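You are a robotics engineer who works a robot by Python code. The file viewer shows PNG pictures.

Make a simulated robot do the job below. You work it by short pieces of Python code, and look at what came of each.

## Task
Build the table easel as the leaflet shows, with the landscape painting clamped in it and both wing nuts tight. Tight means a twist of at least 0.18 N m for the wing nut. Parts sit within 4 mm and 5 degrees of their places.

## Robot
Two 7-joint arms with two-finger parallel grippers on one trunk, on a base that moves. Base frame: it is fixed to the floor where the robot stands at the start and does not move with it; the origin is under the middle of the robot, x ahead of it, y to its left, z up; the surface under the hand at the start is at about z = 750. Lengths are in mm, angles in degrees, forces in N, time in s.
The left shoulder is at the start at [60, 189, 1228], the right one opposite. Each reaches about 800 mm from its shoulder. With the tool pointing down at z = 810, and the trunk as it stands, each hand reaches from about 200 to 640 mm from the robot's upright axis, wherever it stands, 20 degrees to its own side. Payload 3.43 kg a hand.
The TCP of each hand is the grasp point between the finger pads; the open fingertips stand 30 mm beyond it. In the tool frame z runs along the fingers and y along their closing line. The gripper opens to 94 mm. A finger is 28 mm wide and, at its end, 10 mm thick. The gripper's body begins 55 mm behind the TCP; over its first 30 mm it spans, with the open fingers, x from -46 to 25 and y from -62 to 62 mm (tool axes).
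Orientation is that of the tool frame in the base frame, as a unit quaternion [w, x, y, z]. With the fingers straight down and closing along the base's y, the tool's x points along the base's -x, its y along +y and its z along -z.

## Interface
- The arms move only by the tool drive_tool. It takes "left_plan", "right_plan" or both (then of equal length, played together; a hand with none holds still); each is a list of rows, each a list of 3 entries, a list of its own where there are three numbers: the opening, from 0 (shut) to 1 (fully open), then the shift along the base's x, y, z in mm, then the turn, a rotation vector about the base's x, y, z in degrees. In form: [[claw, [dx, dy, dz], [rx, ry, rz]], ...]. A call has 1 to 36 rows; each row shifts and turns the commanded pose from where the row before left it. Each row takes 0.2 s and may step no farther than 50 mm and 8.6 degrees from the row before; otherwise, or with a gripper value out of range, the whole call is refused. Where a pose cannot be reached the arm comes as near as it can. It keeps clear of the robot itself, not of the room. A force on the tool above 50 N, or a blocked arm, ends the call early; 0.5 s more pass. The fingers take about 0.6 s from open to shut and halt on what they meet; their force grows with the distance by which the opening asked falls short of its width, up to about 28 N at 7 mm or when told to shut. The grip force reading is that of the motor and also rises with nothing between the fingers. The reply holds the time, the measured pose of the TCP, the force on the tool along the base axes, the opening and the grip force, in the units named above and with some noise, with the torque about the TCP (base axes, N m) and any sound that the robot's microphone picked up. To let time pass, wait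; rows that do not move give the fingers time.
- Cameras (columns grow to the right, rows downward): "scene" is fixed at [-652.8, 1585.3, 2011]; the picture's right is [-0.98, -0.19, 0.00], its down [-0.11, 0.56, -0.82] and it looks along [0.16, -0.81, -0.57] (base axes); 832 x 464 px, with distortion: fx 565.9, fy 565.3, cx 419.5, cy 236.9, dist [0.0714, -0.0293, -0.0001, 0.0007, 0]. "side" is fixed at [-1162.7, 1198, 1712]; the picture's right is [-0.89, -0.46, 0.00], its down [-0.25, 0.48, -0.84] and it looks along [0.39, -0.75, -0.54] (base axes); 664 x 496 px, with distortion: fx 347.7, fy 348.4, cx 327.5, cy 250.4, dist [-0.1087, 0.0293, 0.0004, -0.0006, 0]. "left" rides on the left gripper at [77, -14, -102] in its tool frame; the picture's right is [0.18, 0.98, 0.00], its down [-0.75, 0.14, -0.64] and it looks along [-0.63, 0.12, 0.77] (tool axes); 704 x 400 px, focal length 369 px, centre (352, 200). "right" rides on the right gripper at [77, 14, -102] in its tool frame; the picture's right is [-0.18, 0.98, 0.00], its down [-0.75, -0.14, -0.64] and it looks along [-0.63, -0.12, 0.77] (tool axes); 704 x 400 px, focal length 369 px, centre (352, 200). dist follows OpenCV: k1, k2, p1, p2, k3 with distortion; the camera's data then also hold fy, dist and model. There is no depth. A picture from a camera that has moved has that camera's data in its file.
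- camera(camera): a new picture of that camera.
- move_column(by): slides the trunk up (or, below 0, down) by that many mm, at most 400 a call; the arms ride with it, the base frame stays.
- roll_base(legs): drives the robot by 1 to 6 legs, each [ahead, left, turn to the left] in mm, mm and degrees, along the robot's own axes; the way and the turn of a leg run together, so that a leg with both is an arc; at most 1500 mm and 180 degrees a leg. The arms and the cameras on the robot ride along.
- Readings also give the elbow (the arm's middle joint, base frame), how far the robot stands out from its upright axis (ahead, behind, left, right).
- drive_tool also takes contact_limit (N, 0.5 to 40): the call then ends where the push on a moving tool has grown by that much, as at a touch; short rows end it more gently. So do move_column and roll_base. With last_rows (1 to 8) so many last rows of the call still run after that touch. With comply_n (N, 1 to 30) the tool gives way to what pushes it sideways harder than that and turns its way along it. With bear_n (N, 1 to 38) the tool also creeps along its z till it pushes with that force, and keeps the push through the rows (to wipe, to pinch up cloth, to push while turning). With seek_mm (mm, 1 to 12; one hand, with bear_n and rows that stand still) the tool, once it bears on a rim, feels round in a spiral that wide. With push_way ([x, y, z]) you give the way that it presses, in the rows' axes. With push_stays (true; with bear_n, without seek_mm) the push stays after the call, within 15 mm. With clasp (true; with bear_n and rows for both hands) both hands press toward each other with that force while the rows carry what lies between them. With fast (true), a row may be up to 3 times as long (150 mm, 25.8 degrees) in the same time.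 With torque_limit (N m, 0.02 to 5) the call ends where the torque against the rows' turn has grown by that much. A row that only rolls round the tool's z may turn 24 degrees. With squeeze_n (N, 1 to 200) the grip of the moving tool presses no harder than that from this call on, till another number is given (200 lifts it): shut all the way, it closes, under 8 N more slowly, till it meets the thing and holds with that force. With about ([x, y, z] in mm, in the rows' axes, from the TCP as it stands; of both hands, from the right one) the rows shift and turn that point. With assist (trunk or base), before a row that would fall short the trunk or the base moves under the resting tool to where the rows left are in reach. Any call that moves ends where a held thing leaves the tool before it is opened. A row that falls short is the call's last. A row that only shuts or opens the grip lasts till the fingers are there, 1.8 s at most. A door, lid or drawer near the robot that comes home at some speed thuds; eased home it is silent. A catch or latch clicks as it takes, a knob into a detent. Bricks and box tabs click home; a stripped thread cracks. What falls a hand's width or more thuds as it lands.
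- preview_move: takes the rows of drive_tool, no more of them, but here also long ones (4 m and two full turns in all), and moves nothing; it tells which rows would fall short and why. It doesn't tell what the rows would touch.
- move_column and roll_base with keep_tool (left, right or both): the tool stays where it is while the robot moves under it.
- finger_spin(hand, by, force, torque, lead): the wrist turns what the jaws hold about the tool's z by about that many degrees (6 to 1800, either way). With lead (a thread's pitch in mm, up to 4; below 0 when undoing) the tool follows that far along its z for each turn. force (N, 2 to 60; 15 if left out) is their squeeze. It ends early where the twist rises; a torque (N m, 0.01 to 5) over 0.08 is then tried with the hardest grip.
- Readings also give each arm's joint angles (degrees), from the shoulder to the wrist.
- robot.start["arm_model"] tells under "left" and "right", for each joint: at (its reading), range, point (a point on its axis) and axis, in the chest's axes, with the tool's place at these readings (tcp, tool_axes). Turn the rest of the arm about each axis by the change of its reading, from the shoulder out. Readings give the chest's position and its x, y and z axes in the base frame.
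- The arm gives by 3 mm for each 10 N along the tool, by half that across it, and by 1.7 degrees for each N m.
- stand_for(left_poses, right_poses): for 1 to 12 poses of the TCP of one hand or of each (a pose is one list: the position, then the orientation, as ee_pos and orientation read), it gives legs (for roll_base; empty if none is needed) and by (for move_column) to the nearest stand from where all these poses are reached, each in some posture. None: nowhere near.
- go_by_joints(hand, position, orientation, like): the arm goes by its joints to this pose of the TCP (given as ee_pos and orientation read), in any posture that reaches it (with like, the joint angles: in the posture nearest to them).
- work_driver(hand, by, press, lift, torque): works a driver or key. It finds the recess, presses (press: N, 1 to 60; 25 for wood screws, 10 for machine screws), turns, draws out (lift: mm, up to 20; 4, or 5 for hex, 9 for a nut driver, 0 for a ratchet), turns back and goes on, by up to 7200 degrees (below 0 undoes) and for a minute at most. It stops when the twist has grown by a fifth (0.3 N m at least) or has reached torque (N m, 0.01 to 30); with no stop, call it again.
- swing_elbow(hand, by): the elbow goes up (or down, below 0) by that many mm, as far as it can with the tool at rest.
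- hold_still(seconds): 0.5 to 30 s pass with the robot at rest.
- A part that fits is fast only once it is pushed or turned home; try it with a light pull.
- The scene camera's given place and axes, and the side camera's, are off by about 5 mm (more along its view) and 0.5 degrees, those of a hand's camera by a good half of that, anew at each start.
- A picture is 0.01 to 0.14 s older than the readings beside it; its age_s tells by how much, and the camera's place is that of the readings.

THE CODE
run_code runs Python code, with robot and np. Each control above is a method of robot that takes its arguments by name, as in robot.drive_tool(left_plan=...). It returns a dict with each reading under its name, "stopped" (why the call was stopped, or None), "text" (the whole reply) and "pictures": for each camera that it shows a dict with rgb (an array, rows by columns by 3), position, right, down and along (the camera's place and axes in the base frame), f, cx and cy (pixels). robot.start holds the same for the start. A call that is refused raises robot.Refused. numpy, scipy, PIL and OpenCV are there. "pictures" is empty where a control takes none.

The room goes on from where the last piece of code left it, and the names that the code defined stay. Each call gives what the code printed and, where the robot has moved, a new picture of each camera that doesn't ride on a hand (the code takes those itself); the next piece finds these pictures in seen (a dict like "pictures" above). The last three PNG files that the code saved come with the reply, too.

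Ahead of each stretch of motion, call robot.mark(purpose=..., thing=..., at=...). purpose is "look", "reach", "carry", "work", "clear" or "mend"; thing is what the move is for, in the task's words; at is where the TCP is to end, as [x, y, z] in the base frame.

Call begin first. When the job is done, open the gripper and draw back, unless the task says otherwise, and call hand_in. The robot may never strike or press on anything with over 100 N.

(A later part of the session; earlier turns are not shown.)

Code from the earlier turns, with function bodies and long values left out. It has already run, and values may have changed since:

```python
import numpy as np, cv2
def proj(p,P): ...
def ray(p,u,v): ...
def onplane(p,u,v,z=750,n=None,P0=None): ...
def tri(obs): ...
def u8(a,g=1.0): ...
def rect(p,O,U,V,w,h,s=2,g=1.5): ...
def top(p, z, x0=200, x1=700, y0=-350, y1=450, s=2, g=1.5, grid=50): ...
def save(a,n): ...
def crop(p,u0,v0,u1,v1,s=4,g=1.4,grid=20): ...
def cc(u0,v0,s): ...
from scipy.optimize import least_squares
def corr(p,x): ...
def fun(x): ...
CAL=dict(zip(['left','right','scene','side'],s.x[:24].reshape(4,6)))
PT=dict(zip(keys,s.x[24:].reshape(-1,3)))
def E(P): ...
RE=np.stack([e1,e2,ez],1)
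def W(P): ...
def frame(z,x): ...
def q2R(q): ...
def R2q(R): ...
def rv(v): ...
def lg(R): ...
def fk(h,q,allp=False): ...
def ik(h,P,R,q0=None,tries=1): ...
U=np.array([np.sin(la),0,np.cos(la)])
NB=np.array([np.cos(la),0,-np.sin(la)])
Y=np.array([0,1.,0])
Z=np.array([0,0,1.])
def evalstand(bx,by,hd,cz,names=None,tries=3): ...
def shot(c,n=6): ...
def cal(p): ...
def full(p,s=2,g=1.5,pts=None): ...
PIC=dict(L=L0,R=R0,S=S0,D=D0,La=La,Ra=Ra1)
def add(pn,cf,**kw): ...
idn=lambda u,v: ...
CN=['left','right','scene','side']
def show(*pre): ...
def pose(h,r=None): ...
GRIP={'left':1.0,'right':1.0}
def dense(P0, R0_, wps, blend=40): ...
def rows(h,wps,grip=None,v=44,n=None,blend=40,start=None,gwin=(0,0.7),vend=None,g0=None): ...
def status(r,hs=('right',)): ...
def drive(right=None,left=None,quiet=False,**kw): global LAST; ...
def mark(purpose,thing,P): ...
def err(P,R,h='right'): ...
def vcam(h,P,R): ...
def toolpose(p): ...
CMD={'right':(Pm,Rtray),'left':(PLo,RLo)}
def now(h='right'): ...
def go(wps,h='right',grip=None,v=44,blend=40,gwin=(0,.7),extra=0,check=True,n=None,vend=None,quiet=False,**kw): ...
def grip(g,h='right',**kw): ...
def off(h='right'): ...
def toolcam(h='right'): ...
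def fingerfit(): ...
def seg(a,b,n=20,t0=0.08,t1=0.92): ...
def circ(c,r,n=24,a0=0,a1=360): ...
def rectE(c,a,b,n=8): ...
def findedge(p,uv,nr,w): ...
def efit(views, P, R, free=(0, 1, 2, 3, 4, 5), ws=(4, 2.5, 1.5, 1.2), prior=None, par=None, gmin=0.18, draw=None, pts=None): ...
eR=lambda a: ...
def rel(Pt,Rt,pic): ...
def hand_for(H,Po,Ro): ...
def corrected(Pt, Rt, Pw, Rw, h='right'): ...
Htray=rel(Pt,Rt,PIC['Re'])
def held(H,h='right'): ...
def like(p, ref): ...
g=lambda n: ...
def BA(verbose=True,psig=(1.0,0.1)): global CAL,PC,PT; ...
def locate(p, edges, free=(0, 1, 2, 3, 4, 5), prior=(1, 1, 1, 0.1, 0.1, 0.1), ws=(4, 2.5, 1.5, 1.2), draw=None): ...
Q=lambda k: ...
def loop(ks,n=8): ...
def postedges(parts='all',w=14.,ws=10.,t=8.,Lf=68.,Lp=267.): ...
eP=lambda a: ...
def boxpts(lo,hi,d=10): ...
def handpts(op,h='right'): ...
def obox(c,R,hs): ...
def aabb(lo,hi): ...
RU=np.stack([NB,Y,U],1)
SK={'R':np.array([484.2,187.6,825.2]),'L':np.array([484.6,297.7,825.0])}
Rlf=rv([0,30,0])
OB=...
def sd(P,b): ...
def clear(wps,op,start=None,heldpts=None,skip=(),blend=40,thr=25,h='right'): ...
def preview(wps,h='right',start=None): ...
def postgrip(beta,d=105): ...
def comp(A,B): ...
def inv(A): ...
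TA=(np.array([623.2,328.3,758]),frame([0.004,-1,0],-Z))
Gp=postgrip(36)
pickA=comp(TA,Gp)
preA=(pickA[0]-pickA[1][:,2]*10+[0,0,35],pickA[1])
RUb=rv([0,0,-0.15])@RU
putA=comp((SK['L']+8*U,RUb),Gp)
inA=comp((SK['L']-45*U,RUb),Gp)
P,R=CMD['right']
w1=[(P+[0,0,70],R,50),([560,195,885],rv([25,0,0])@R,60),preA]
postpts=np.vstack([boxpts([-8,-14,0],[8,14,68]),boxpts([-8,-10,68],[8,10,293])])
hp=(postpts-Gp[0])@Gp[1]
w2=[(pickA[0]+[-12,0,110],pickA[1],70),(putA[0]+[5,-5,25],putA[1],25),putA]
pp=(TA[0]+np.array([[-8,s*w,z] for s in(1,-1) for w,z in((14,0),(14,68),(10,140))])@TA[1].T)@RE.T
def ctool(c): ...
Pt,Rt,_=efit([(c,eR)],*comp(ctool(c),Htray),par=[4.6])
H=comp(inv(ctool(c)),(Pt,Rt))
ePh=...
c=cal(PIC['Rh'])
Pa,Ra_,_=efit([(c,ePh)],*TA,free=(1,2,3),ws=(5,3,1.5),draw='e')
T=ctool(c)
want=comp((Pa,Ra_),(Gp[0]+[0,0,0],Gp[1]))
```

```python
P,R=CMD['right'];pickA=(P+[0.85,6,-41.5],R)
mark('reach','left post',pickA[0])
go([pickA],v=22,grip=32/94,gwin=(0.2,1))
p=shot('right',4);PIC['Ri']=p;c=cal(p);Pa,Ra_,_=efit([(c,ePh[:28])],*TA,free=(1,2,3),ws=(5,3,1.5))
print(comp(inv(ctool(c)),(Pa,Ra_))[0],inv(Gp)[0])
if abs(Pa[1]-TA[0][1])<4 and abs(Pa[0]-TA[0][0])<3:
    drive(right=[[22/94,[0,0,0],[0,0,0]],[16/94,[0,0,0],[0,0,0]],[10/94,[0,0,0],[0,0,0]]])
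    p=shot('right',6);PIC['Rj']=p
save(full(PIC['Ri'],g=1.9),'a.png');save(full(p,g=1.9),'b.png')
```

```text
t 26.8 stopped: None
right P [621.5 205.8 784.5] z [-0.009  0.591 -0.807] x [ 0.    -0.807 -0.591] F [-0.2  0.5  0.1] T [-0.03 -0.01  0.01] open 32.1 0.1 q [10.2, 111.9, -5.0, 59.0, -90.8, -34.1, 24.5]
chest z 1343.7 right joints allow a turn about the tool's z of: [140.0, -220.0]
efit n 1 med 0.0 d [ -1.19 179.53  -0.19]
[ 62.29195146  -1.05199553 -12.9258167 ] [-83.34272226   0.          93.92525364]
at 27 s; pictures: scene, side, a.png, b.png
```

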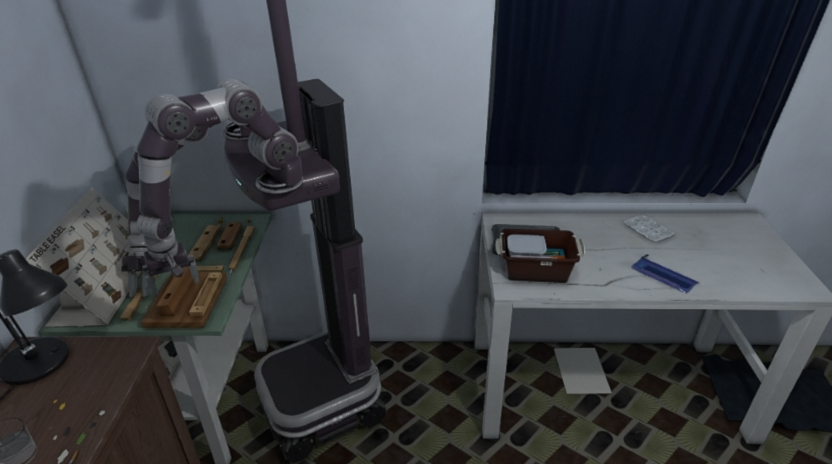

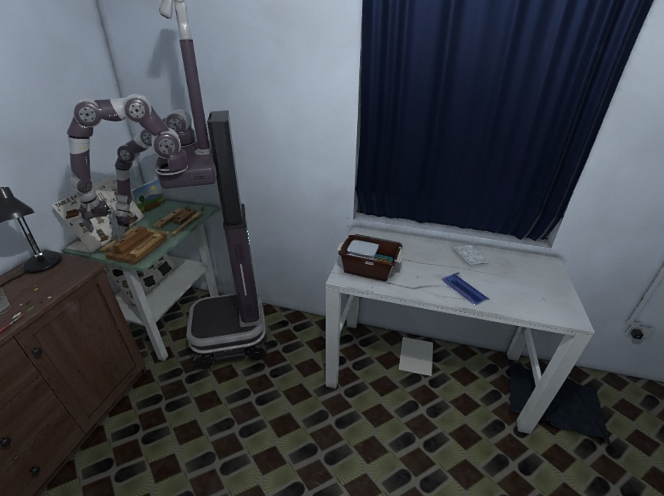

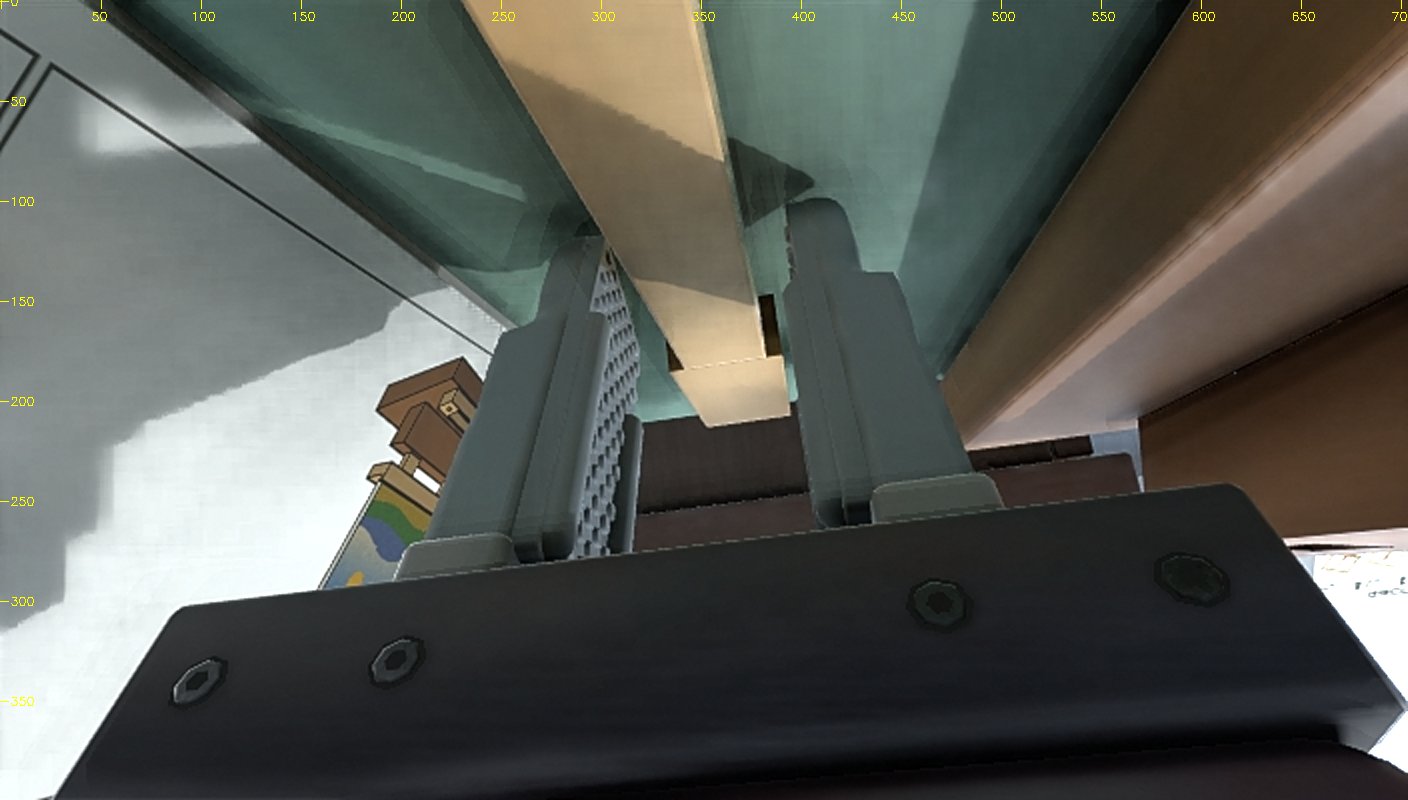

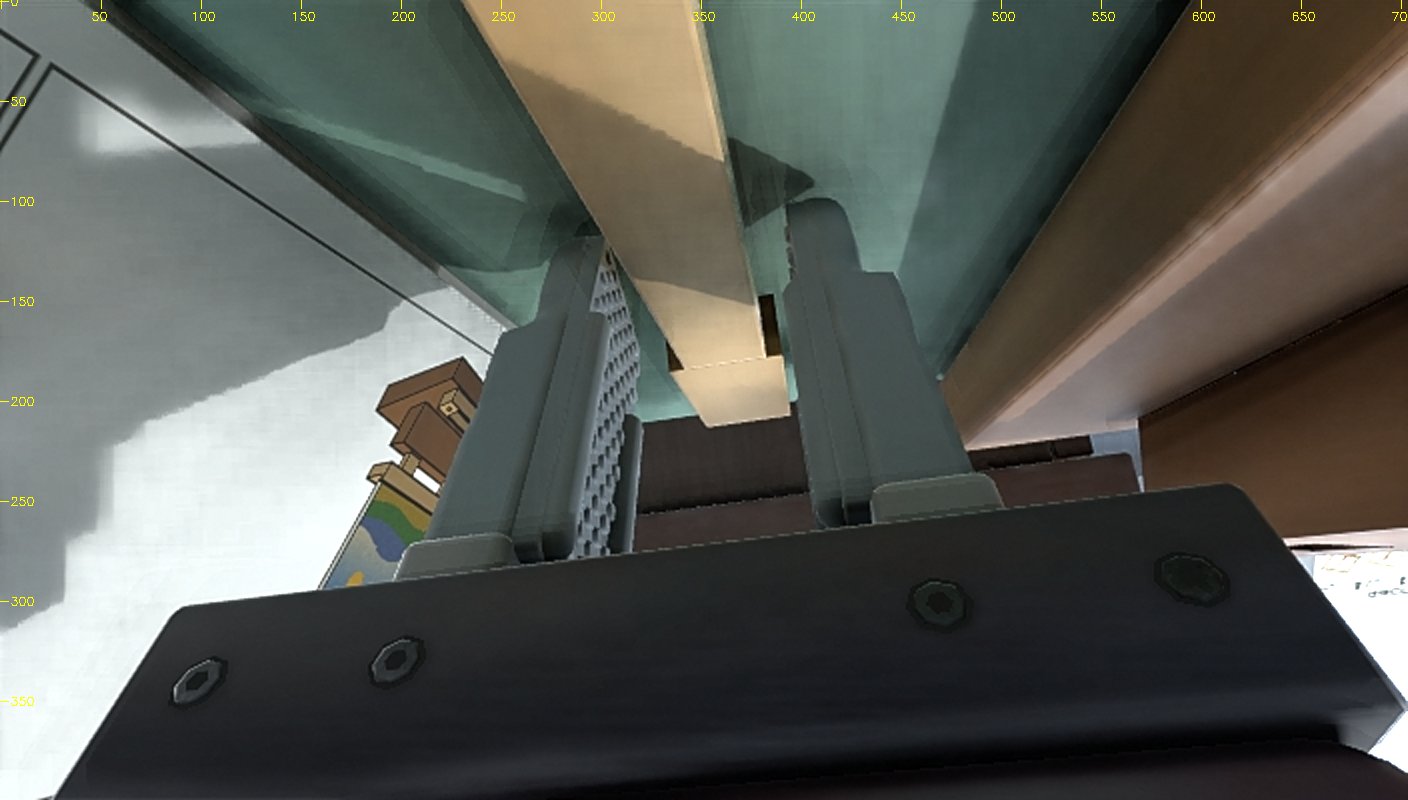

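```python
drive(right=[[22/94,[0,0,0],[0,0,0]],[16/94,[0,0,0],[0,0,0]],[10/94,[0,0,0],[0,0,0]]])
p=shot('right',6);PIC['Rj']=p;save(crop(p,200,0,460,280,s=4,g=1.8),'a.png')
```

```text
t 28.0 stopped: None
right P [622.3 206.1 784.5] z [-0.     0.593 -0.805] x [ 0.002 -0.805 -0.593] F [-0.6 -0.6 -0.6] T [0.03 0.04 0.01] open 19.2 27.8 q [10.2, 111.8, -4.8, 59.1, -90.3, -34.0, 23.8]
chest z 1343.7 right joints allow a turn about the tool's z of: [140.0, -220.0]
at 28 s; pictures: scene, side, a.png
```

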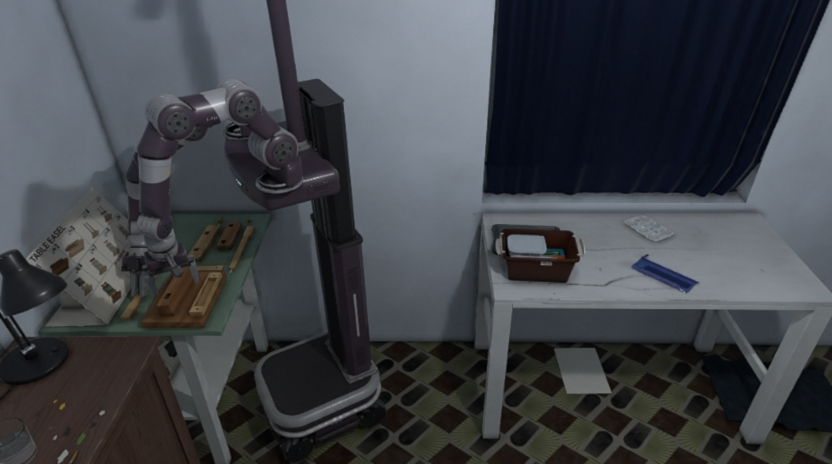

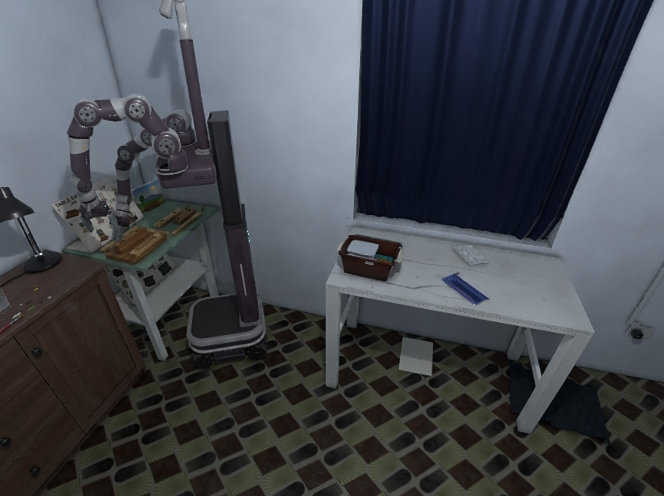

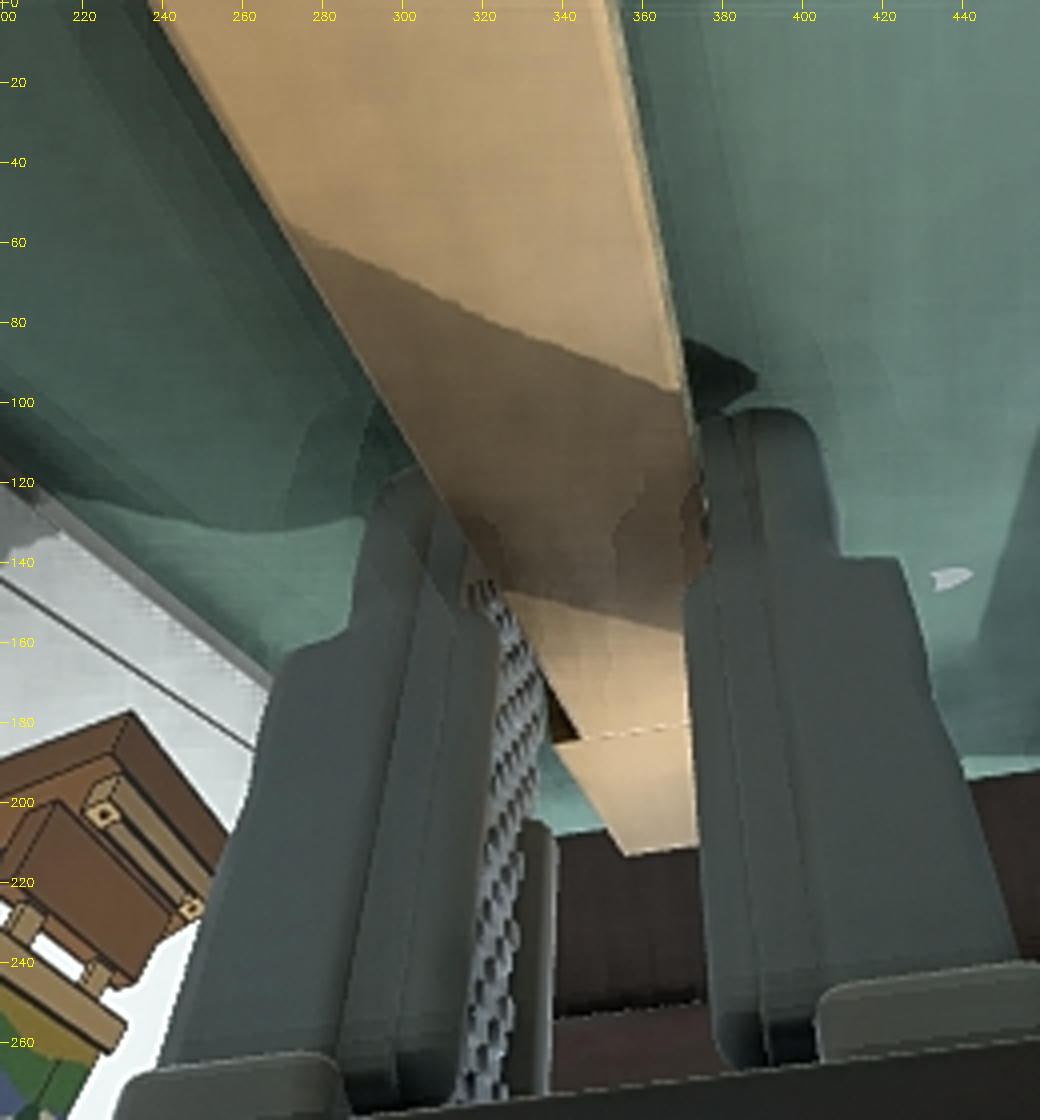

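```python
putA=comp((SK['L']+9*U,RUb),Gp)
w2=[(pickA[0]+[-12,0,110],pickA[1],70),(putA[0]+[5,-5,25],putA[1],25),putA]
mark('carry','left post',inA[0])
go(w2,v=46);off()
PIC['Rk']=shot('right',8);PIC['Lk']=shot('left',8)
save(full(PIC['Rk'],g=1.8,pts=[PT[k] for k in PT if k[:3] in('sL_','sR_','blk')]),'a.png');save(crop(PIC['Lk'],240,100,470,285,s=6,g=1.6),'b.png')
```

```text
t 33.5 stopped: None
right P [475.  296.7 959.5] z [ 0.718 -0.001 -0.696] x [ 0.696 -0.     0.718] F [ 0.5  0.  -1. ] T [-0.01  0.   -0.02] open 19.2 28.2 q [-48.6, 49.6, 68.9, 46.3, -86.6, 44.8, -21.3]
chest z 1358.9 right joints allow a turn about the tool's z of: [210.0, -170.0]
now [475.07 296.53 957.78] off [-1.11 -1.19 -1.33] [-0.04  0.19 -0.06]
at 33 s; pictures: scene, side, a.png, b.png
```

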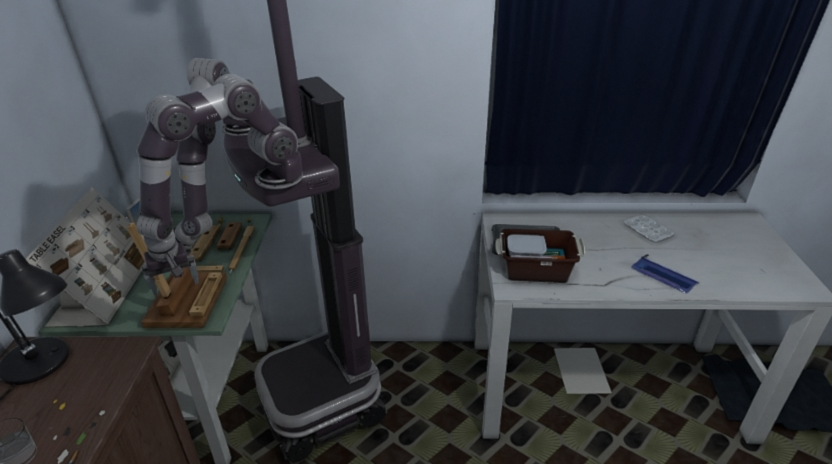

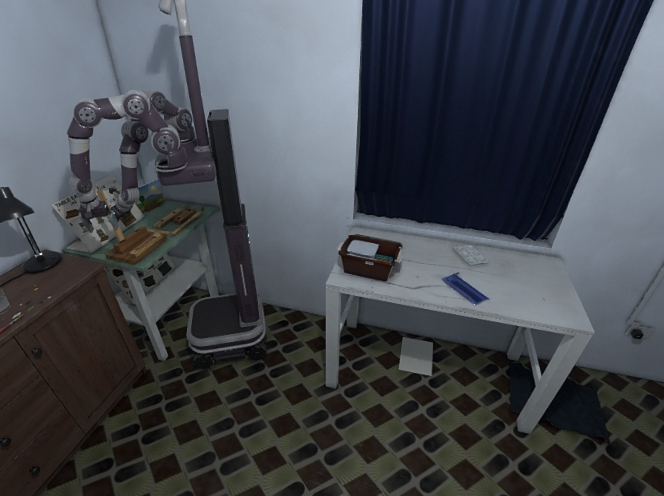

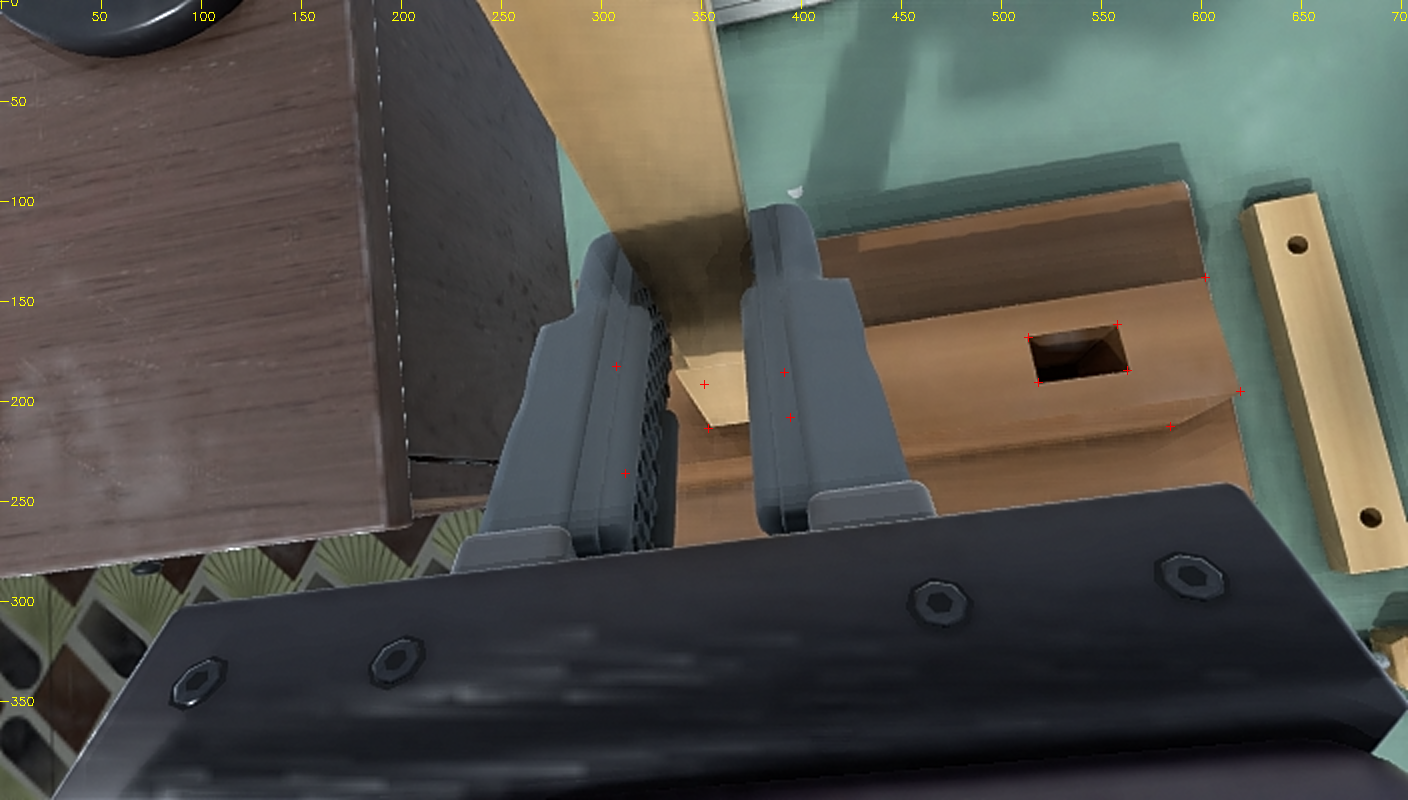

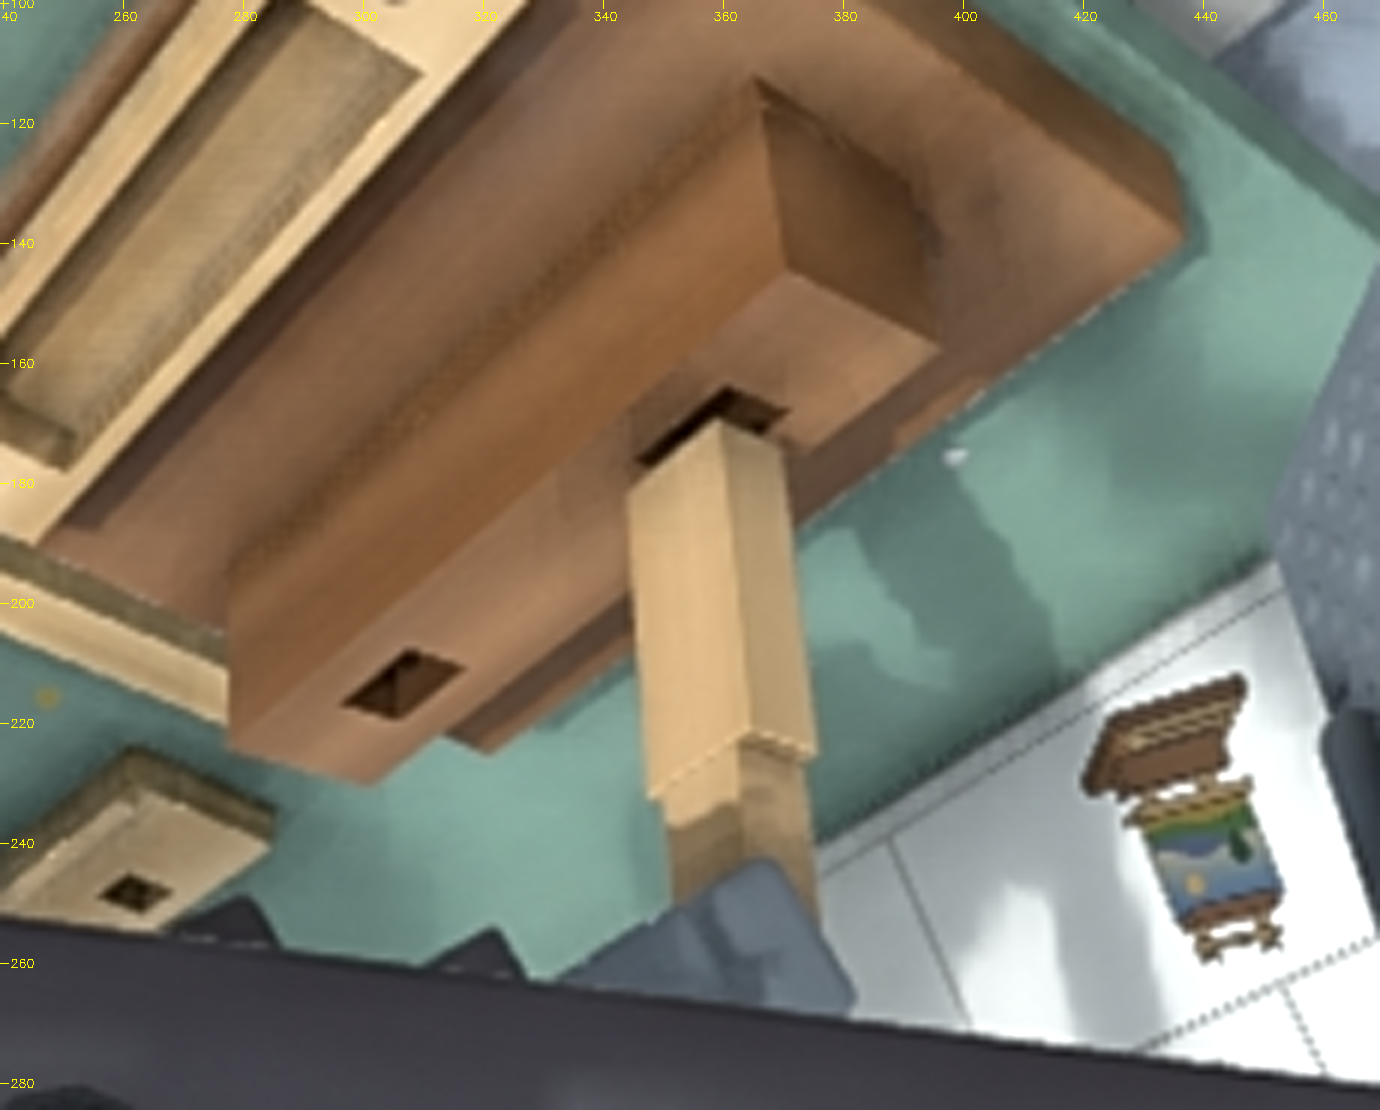

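```python
def baseedges(a,socks='RL',blk=True):
    e=[rectE([0,-55 if s=='R' else 55,0],a[0],a[1]) for s in socks]
    if blk: e.append(rectE([0,0,0],a[2],a[3],14))
    return np.vstack(e)
views=[(PC[n],baseedges) for n in('L','Rb','Lb','Ra')]+[(PC[n],lambda a:baseedges(a,'R',False)) for n in('Re','Rf')]
PB,RB,pb=efit(views,(SK['L']+SK['R'])/2,RUb,par=[16.3,28.6,40,200]);print(PB,lg(RB),pb)
def world(T,e): return np.c_[T[0]+e[:,:3]@T[1].T,e[:,3:]@T[1].T]
TB=(PB,rv([0,0,lg(RB)[2]])@RU)
eRb=np.vstack([rectE([0,-55,0],pb[0],pb[1]),seg([20,-100,0],[20,20,0]),seg([-20,-100,0],[-20,-5,0]),seg([-20,-100,0],[20,-100,0],8)])
eLb=np.vstack([rectE([0,-55,0],pb[0],pb[1]),seg([-pb[0]/2,55-14,0],[-pb[0]/2,55+14,0],8),seg([-8,55+pb[1]/2,0],[8,55+pb[1]/2,0],6),seg([-20,-100,0],[-20,100,0],24),seg([-20,100,0],[20,100,0],8),seg([20,70,0],[20,100,0],8),seg([20,-100,0],[20,0,0],14),seg([-20,-100,0],[20,-100,0],8)])
cr=locate(PIC['Rk'],world(TB,eRb),prior=(1,1,1,.05,.05,.05));cl=locate(PIC['Lk'],world(TB,eLb),prior=(1,1,1,.05,.05,.05))
ePr=lambda a:np.vstack([seg([-a[0],a[1],0],[-a[0],a[1],68],12),seg([-a[0],-2,0],[-a[0],12,0],6),seg([-a[0],10,72],[-a[0],10,170],20),seg([-a[0],-10,115],[-a[0],-10,170],14),seg([-a[0],-4,68],[-a[0],10,68],5)])
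ePl=lambda a:np.vstack([seg([-a[0],-a[1],0],[-a[0],-a[1],68],14),seg([a[0],a[1],0],[a[0],a[1],68],14),seg([-a[0],a[1],0],[-a[0],a[1],68],14),seg([-a[0],-a[1],0],[-a[0],a[1],0],8),seg([-a[0],a[1],0],[a[0],a[1],0],6),seg([-a[0],-10,70],[-a[0],-10,90],5),seg([a[0],10,70],[a[0],10,90],5)])
T0=comp(ctool(cr),inv(Gp))
Pp,Rp,pa=efit([(cr,ePr),(cl,ePl)],*T0,par=[8,14],prior=[2,2,2,.5,.5,.3,.15,.15],draw='e')
d=comp(inv(TB),(Pp,Rp));print('foot in base',d[0].round(2),lg(d[1]).round(2))
```

```text
efit n 533 med 0.15 d [ 1.0000e-01  2.0000e-02  1.7000e-01 -4.0000e-02  1.2400e+00 -1.2000e-01
  1.5940e+01  2.8440e+01  4.0250e+01  2.0054e+02]
[484.52469992 242.67139713 825.25099411] [-0.03857585  9.24503893 -0.2681291 ] [ 15.94397326  28.43799959  40.24793657 200.54143549]
efit n 77 med 0.1 d [-0.03 -0.59 -0.81 -0.    0.01 -0.01]
efit n 113 med 0.15 d [ 5.2   0.43  6.19  0.01  1.2  -0.03]
efit n 127 med 0.2 d [-1.49 -0.71 -0.07  0.11 -0.13 -1.61  7.62 14.06]
foot in base [-2.98 53.63  7.91] [ 0.06  0.05 -1.56]
at 33 s; pictures: e0.png, e1.png
```

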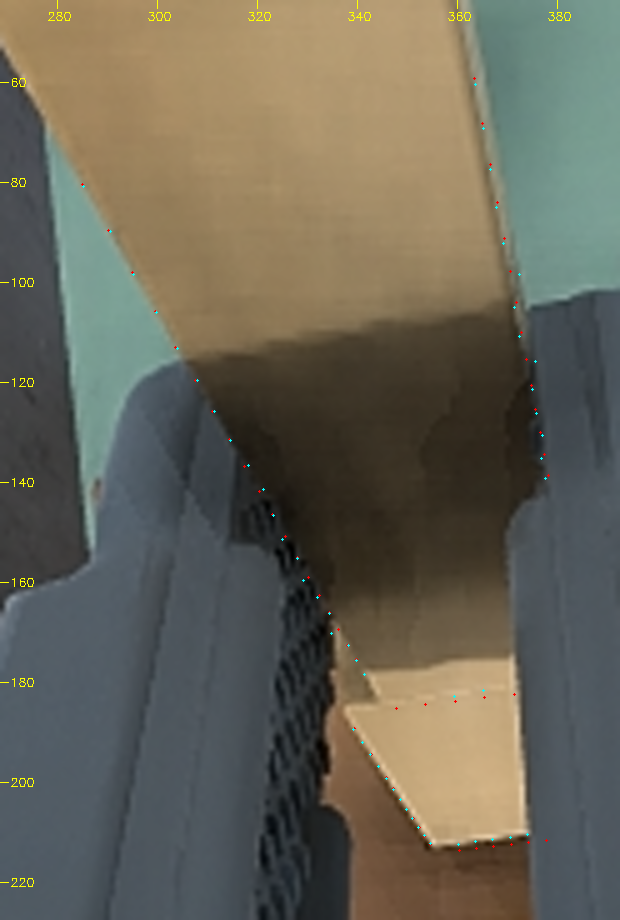

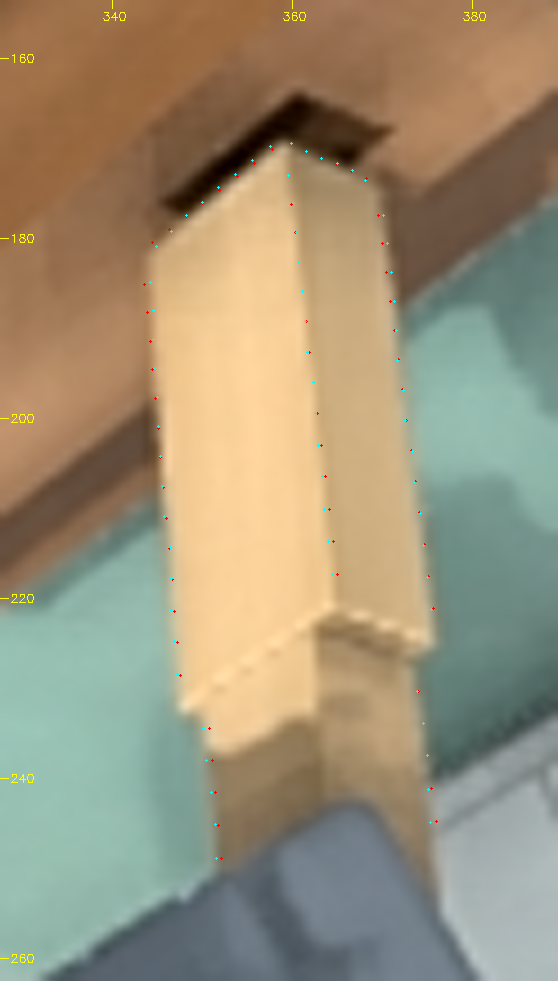

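```python
def jfit(items,objs,camsig=(1.,.07),fixed=(),ws=(4,2.5,1.5,1.2),gmin=.18,draw=None,sig=.5,mount=False,verbose=True):
    """items: (picture name, object name, edges or fn(par)); objs: name -> dict(T=(P,R), s=6 sigmas, par=[], ps=[])"""
    pn=[];[pn.append(i[0]) for i in items if i[0] not in pn]
    base={n:(PC[n] if n in fixed else cal(PIC[n])) for n in pn};sl={};sg=[];k=0
    for n in pn:
        if n in fixed: continue
        sl[n]=slice(k,k+6);k+=6;sg+=[camsig[0]]*3+[camsig[1]]*3
    for o,d in objs.items():
        m=6+len(d.get('par',[]));sl[o]=slice(k,k+m);k+=m;sg+=list(d['s'])+list(d.get('ps',[]))
    if mount:
        for c in CN[:2]: sl[c]=slice(k,k+6);k+=6;sg+=[.7,.7,1,.1,.1,.1]
    sg=np.array(sg,float);x=np.zeros(k)
    def un(x):
        y=x*sg
        cs={n:(base[n] if n in fixed else corr(base[n],y[sl[n]]+(y[sl[PIC[n]['cam']]] if mount else 0))) for n in pn}
        os={o:(d['T'][0]+d['T'][1]@y[sl[o]][:3],d['T'][1]@rv(y[sl[o]][3:6]),np.array(d.get('par',[]))+y[sl[o]][6:]) for o,d in objs.items()}
        return cs,os
    def pr(cs,os,it,t=0):
        P,R,pa=os[it[1]];e=it[2](pa) if callable(it[2]) else it[2]
        return proj(cs[it[0]],(P+(e[:,:3]+t*e[:,3:])@R.T)@RE.T)
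    for w in ws:
        cs,os=un(x);M=[]
        for it in items:
            p=cs[it[0]];uv=pr(cs,os,it);tg=pr(cs,os,it,.3)-uv;tg/=np.linalg.norm(tg,axis=1)[:,None];nr=np.c_[-tg[:,1],tg[:,0]]
            d,g=findedge(p,uv,nr,w);H_,W_=p['rgb'].shape[:2];ok=(g>gmin)&(uv[:,0]>2)&(uv[:,1]>2)&(uv[:,0]<W_-3)&(uv[:,1]<H_-3)
            if p['cam']=='left': ok&=uv[:,1]<238+(uv[:,0]-118)*.119-3
            if p['cam']=='right': ok&=uv[:,1]<304-(uv[:,0]-90)*.119-3
            M.append((uv+nr*d[:,None],nr,ok))
        fs=.4 if w<3 else 1.
        def raw(x):
            cs,os=un(x);return [((pr(cs,os,it)-m)*nr).sum(1)[ok] for it,(m,nr,ok) in zip(items,M)]
        def f(x):
            r=np.concatenate(raw(x));return np.r_[np.sign(r)*fs*np.sqrt(np.log1p((r/fs)**2))/sig,x]
        s=least_squares(f,x,max_nfev=15);x=s.x
    cs,os=un(x);y=x*sg;sdv=np.sqrt(np.diag(np.linalg.inv(s.jac.T@s.jac)))*sg
    if verbose:
        print('med',[(it[0],it[1],len(r),float(np.median(np.abs(r)).round(2))) for it,r in zip(items,raw(x))])
        for n in sl:
            if np.abs(sg[sl[n]]).max()>1e-2: print(' ',n,y[sl[n]].round(2),*(('sd',sdv[sl[n]].round(2)) if n in objs else ()))
    for n in pn: PC[n]=cs[n]
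    if mount:
        for c in CN[:2]: CAL[c]=CAL[c]+y[sl[c]]
    for j,n in enumerate(draw or []):
        p=cs[n];ii=[i for i,it in enumerate(items) if it[0]==n];uv=np.vstack([pr(cs,os,items[i]) for i in ii]);m=np.vstack([M[i][0] for i in ii]);ok=np.concatenate([M[i][2] for i in ii])
        H_,W_=p['rgb'].shape[:2];lo=np.clip(uv.min(0)-12,0,[W_-30,H_-30]).astype(int);hi=np.clip(uv.max(0)+12,30,[W_,H_]).astype(int)
        sc=int(max(1,min(10,1500//(hi[0]-lo[0]),1100//(hi[1]-lo[1]))));im=crop(p,*lo,*hi,s=sc,g=1.7)
        for a,b,o in zip(uv,m,ok):
            if o: cv2.circle(im,tuple(((b-lo+.5)*sc).astype(int).tolist()),2,(0,255,255),-1)
            cv2.circle(im,tuple(((a-lo+.5)*sc).astype(int).tolist()),1,(255,0,0),-1)
        save(im,f'e{j}.png')
    return os
def be(parts):
    def fn(a):
        sw,sl_,bw,bl=a[0]/2,a[1]/2,a[2]/2,a[3]/2;e=[]
        for t in parts.split():
            if t in('sR','sL'): e.append(rectE([0,-55 if t=='sR' else 55,0],2*sw,2*sl_))
            if t=='sLf': e+=[seg([-sw,55-sl_,0],[-sw,55+sl_,0],8),seg([-sw,55+sl_,0],[sw,55+sl_,0],6)]
            if t[0] in'fb' and ':' in t: y0,y1=map(float,t[1:].split(':'));x=-bw if t[0]=='f' else bw;e.append(seg([x,y0,0],[x,y1,0],max(4,int((y1-y0)/10))))
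            if t in('eR','eL'): y=-bl if t=='eR' else bl;e.append(seg([-bw,y,0],[bw,y,0],8))
            if t[0]=='v': x=-bw if t[1]=='f' else bw;y=-bl if t[2]=='R' else bl;e.append(seg([x,y,0],[x,y,-38],10))
        return np.vstack(e)
    return fn
items=[('L','B',be('sR sL f-100:100 b-100:100 eR eL vfL')),('R','B',be('eR vfR vbR f-100:-85 b-100:-80')),('Ra','B',be('sR sL b-100:100 f0:100 eL')),('Rb','B',be('sR sL b-100:100 eR eL vfR vbR')),
 ('Lh','B',be('sR sL f-100:100 b-100:100 eL eR vfL vbL vfR')),('Re','B',be('sR f-100:-20 eR vfR')),('Rf','B',be('sR f-100:-20 eR vfR')),('Rg','B',be('sR f-100:-40 vfR')),('Rk','B',be('sR b-100:10 f-100:-10 eR vfR')),('Rh','B',be('sL b20:100 eL vbL')),('Lk','B',be('sR sLf f-100:100 eL eR vfL vbL vfR'))]
os=jfit(items,dict(B=dict(T=(PB,RB),s=[2,2,2,.1,1.5,.3],par=pb,ps=[.5]*4)),mount=True,ws=(3,2,1.5,1.2),draw=['Rb','Lk','Rf'])
TB=os['B'][:2];pb=os['B'][2];print(TB[0],lg(TB[1]),pb)
```

```text
med [('L', 'B', 129, 0.23), ('R', 'B', 34, 0.09), ('Ra', 'B', 101, 0.09), ('Rb', 'B', 120, 0.14), ('Lh', 'B', 150, 0.17), ('Re', 'B', 55, 0.15), ('Rf', 'B', 55, 0.16), ('Rg', 'B', 48, 0.15), ('Rk', 'B', 68, 0.1), ('Rh', 'B', 58, 0.11), ('Lk', 'B', 110, 0.18)]
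  L [-0.73  0.05  0.11  0.01 -0.02  0.02]
  R [ 0.16  0.35 -0.16 -0.01  0.    0.02]
  Ra [-0.7  -0.67 -0.32  0.03 -0.02 -0.03]
  Rb [ 1.07  0.39 -0.59 -0.01  0.04  0.  ]
  Lh [ 0.5  -0.56  0.18  0.02  0.02 -0.01]
  Re [-0.63 -0.35  0.53  0.02 -0.    0.  ]
  Rf [ 0.6   0.57 -0.09 -0.02 -0.01  0.02]
  Rg [ 0.27  0.03  0.57 -0.   -0.01  0.  ]
  Rk [-0.08 -0.15 -0.39  0.    0.01 -0.02]
  Rh [-0.63  0.13  0.5  -0.   -0.02 -0.01]
  Lk [ 0.09  0.1   0.31 -0.01  0.03 -0.02]
  B [-0.13 -0.15  0.57  0.02  0.22  0.04  0.07 -0.04 -0.26 -0.64] sd [0.49 0.46 0.62 0.06 0.13 0.07 0.07 0.08 0.09 0.18]
  left [-0.07 -0.2   0.59  0.05  0.05 -0.02]
  right [ 0.03  0.14  0.05  0.01 -0.01 -0.04]
[484.48402665 242.52216757 825.83843281] [-0.01193588  9.46201369 -0.22645459] [ 16.01480888  28.40121237  39.98527565 199.8995517 ]
at 33 s; pictures: e0.png, e1.png, e2.png
```

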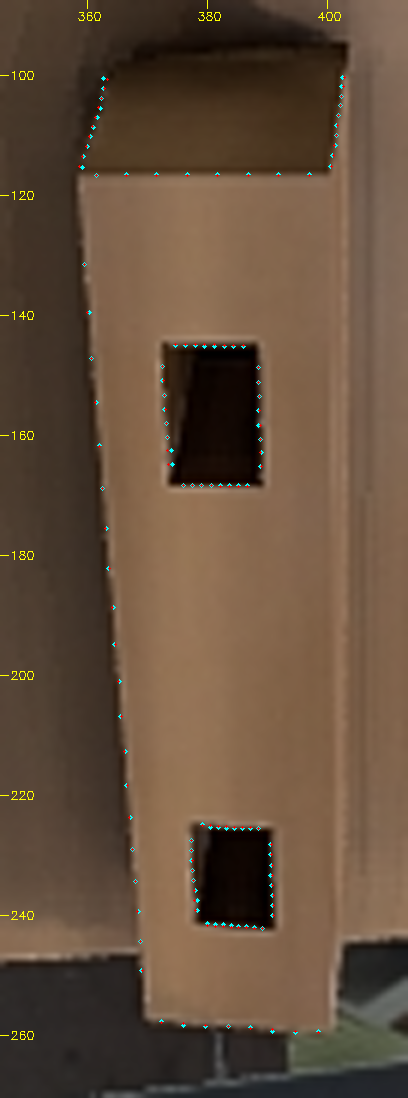

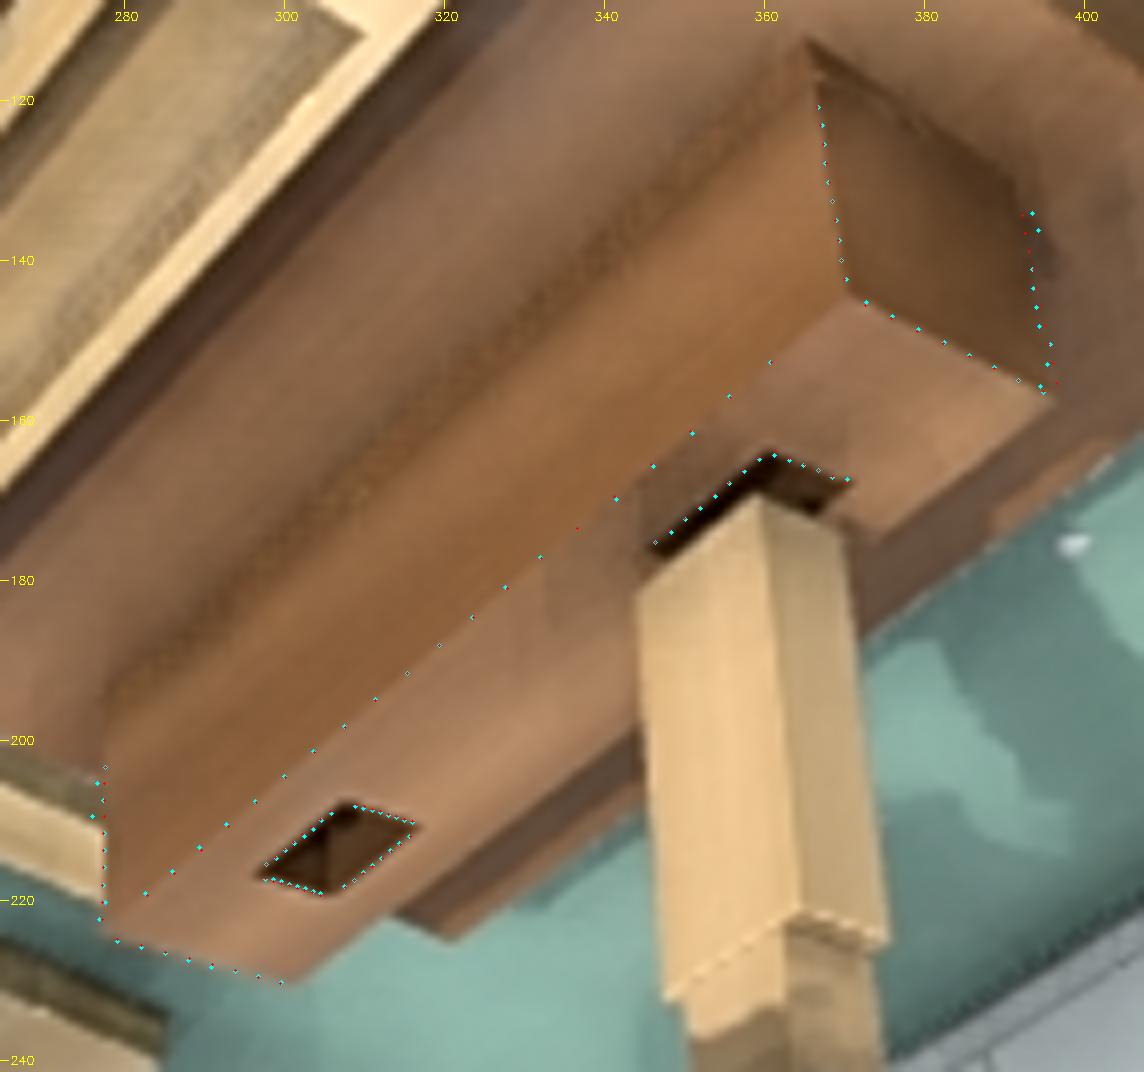

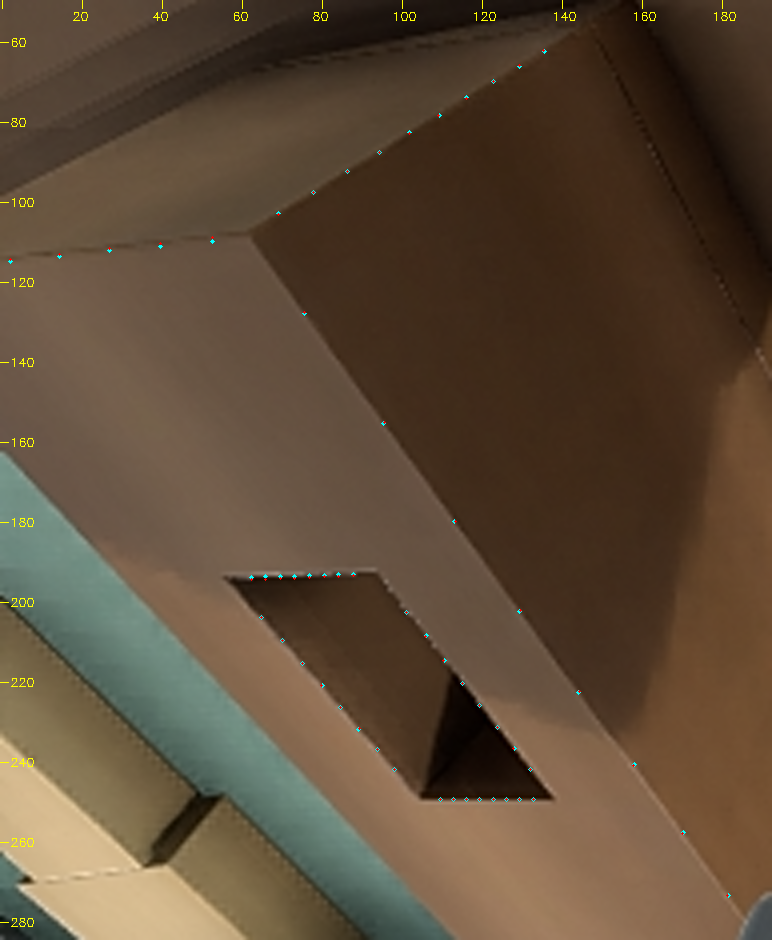

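```python
U=TB[1][:,2];NB=TB[1][:,0];RUb=TB[1];SK={'R':TB[0]-55*TB[1][:,1],'L':TB[0]+55*TB[1][:,1]}
ePr=lambda a:np.vstack([seg([-a[0],a[1],3],[-a[0],a[1],68],12),seg([-a[0],0,a[2]],[-a[0],12,a[2]],6),seg([-a[0],10,72],[-a[0],10,190],24),seg([-a[0],0,68],[-a[0],10,68],5)])
ePl=lambda a:np.vstack([seg([-a[0],-a[1],3],[-a[0],-a[1],68],14),seg([a[0],a[1],3],[a[0],a[1],68],14),seg([-a[0],a[1],3],[-a[0],a[1],68],14),seg([-a[0],-a[1],a[2]],[-a[0],a[1],a[2]],8),seg([-a[0],a[1],a[2]],[a[0],a[1],a[2]],6),seg([-a[0],-10,70],[-a[0],-10,90],5),seg([a[0],10,70],[a[0],10,90],5)])
T0=comp(ctool(PC['Rk']),inv(Gp))
os=jfit([('Rk','P',ePr),('Lk','P',ePl)],dict(P=dict(T=T0,s=[2,1,2,.3,.7,.3],par=[7.9,14,0],ps=[.2,.2,1])),fixed=('Rk','Lk'),draw=['Rk','Lk'])
TP=os['P'][:2];d=comp(inv(TB),TP);print('foot in base',d[0].round(2),lg(d[1]).round(2),os['P'][2])
```

```text
med [('Rk', 'P', 46, 0.1), ('Lk', 'P', 66, 0.14)]
  P [-0.53 -0.4   0.87  0.03 -0.13 -0.13 -0.09  0.16 -0.2 ] sd [0.15 0.13 0.55 0.08 0.14 0.27 0.1  0.1  0.58]
foot in base [-1.97 53.46  7.87] [ 0.01 -1.4  -0.1 ] [ 7.80557507 14.16460406 -0.20417611]
at 33 s; pictures: e0.png, e1.png
```

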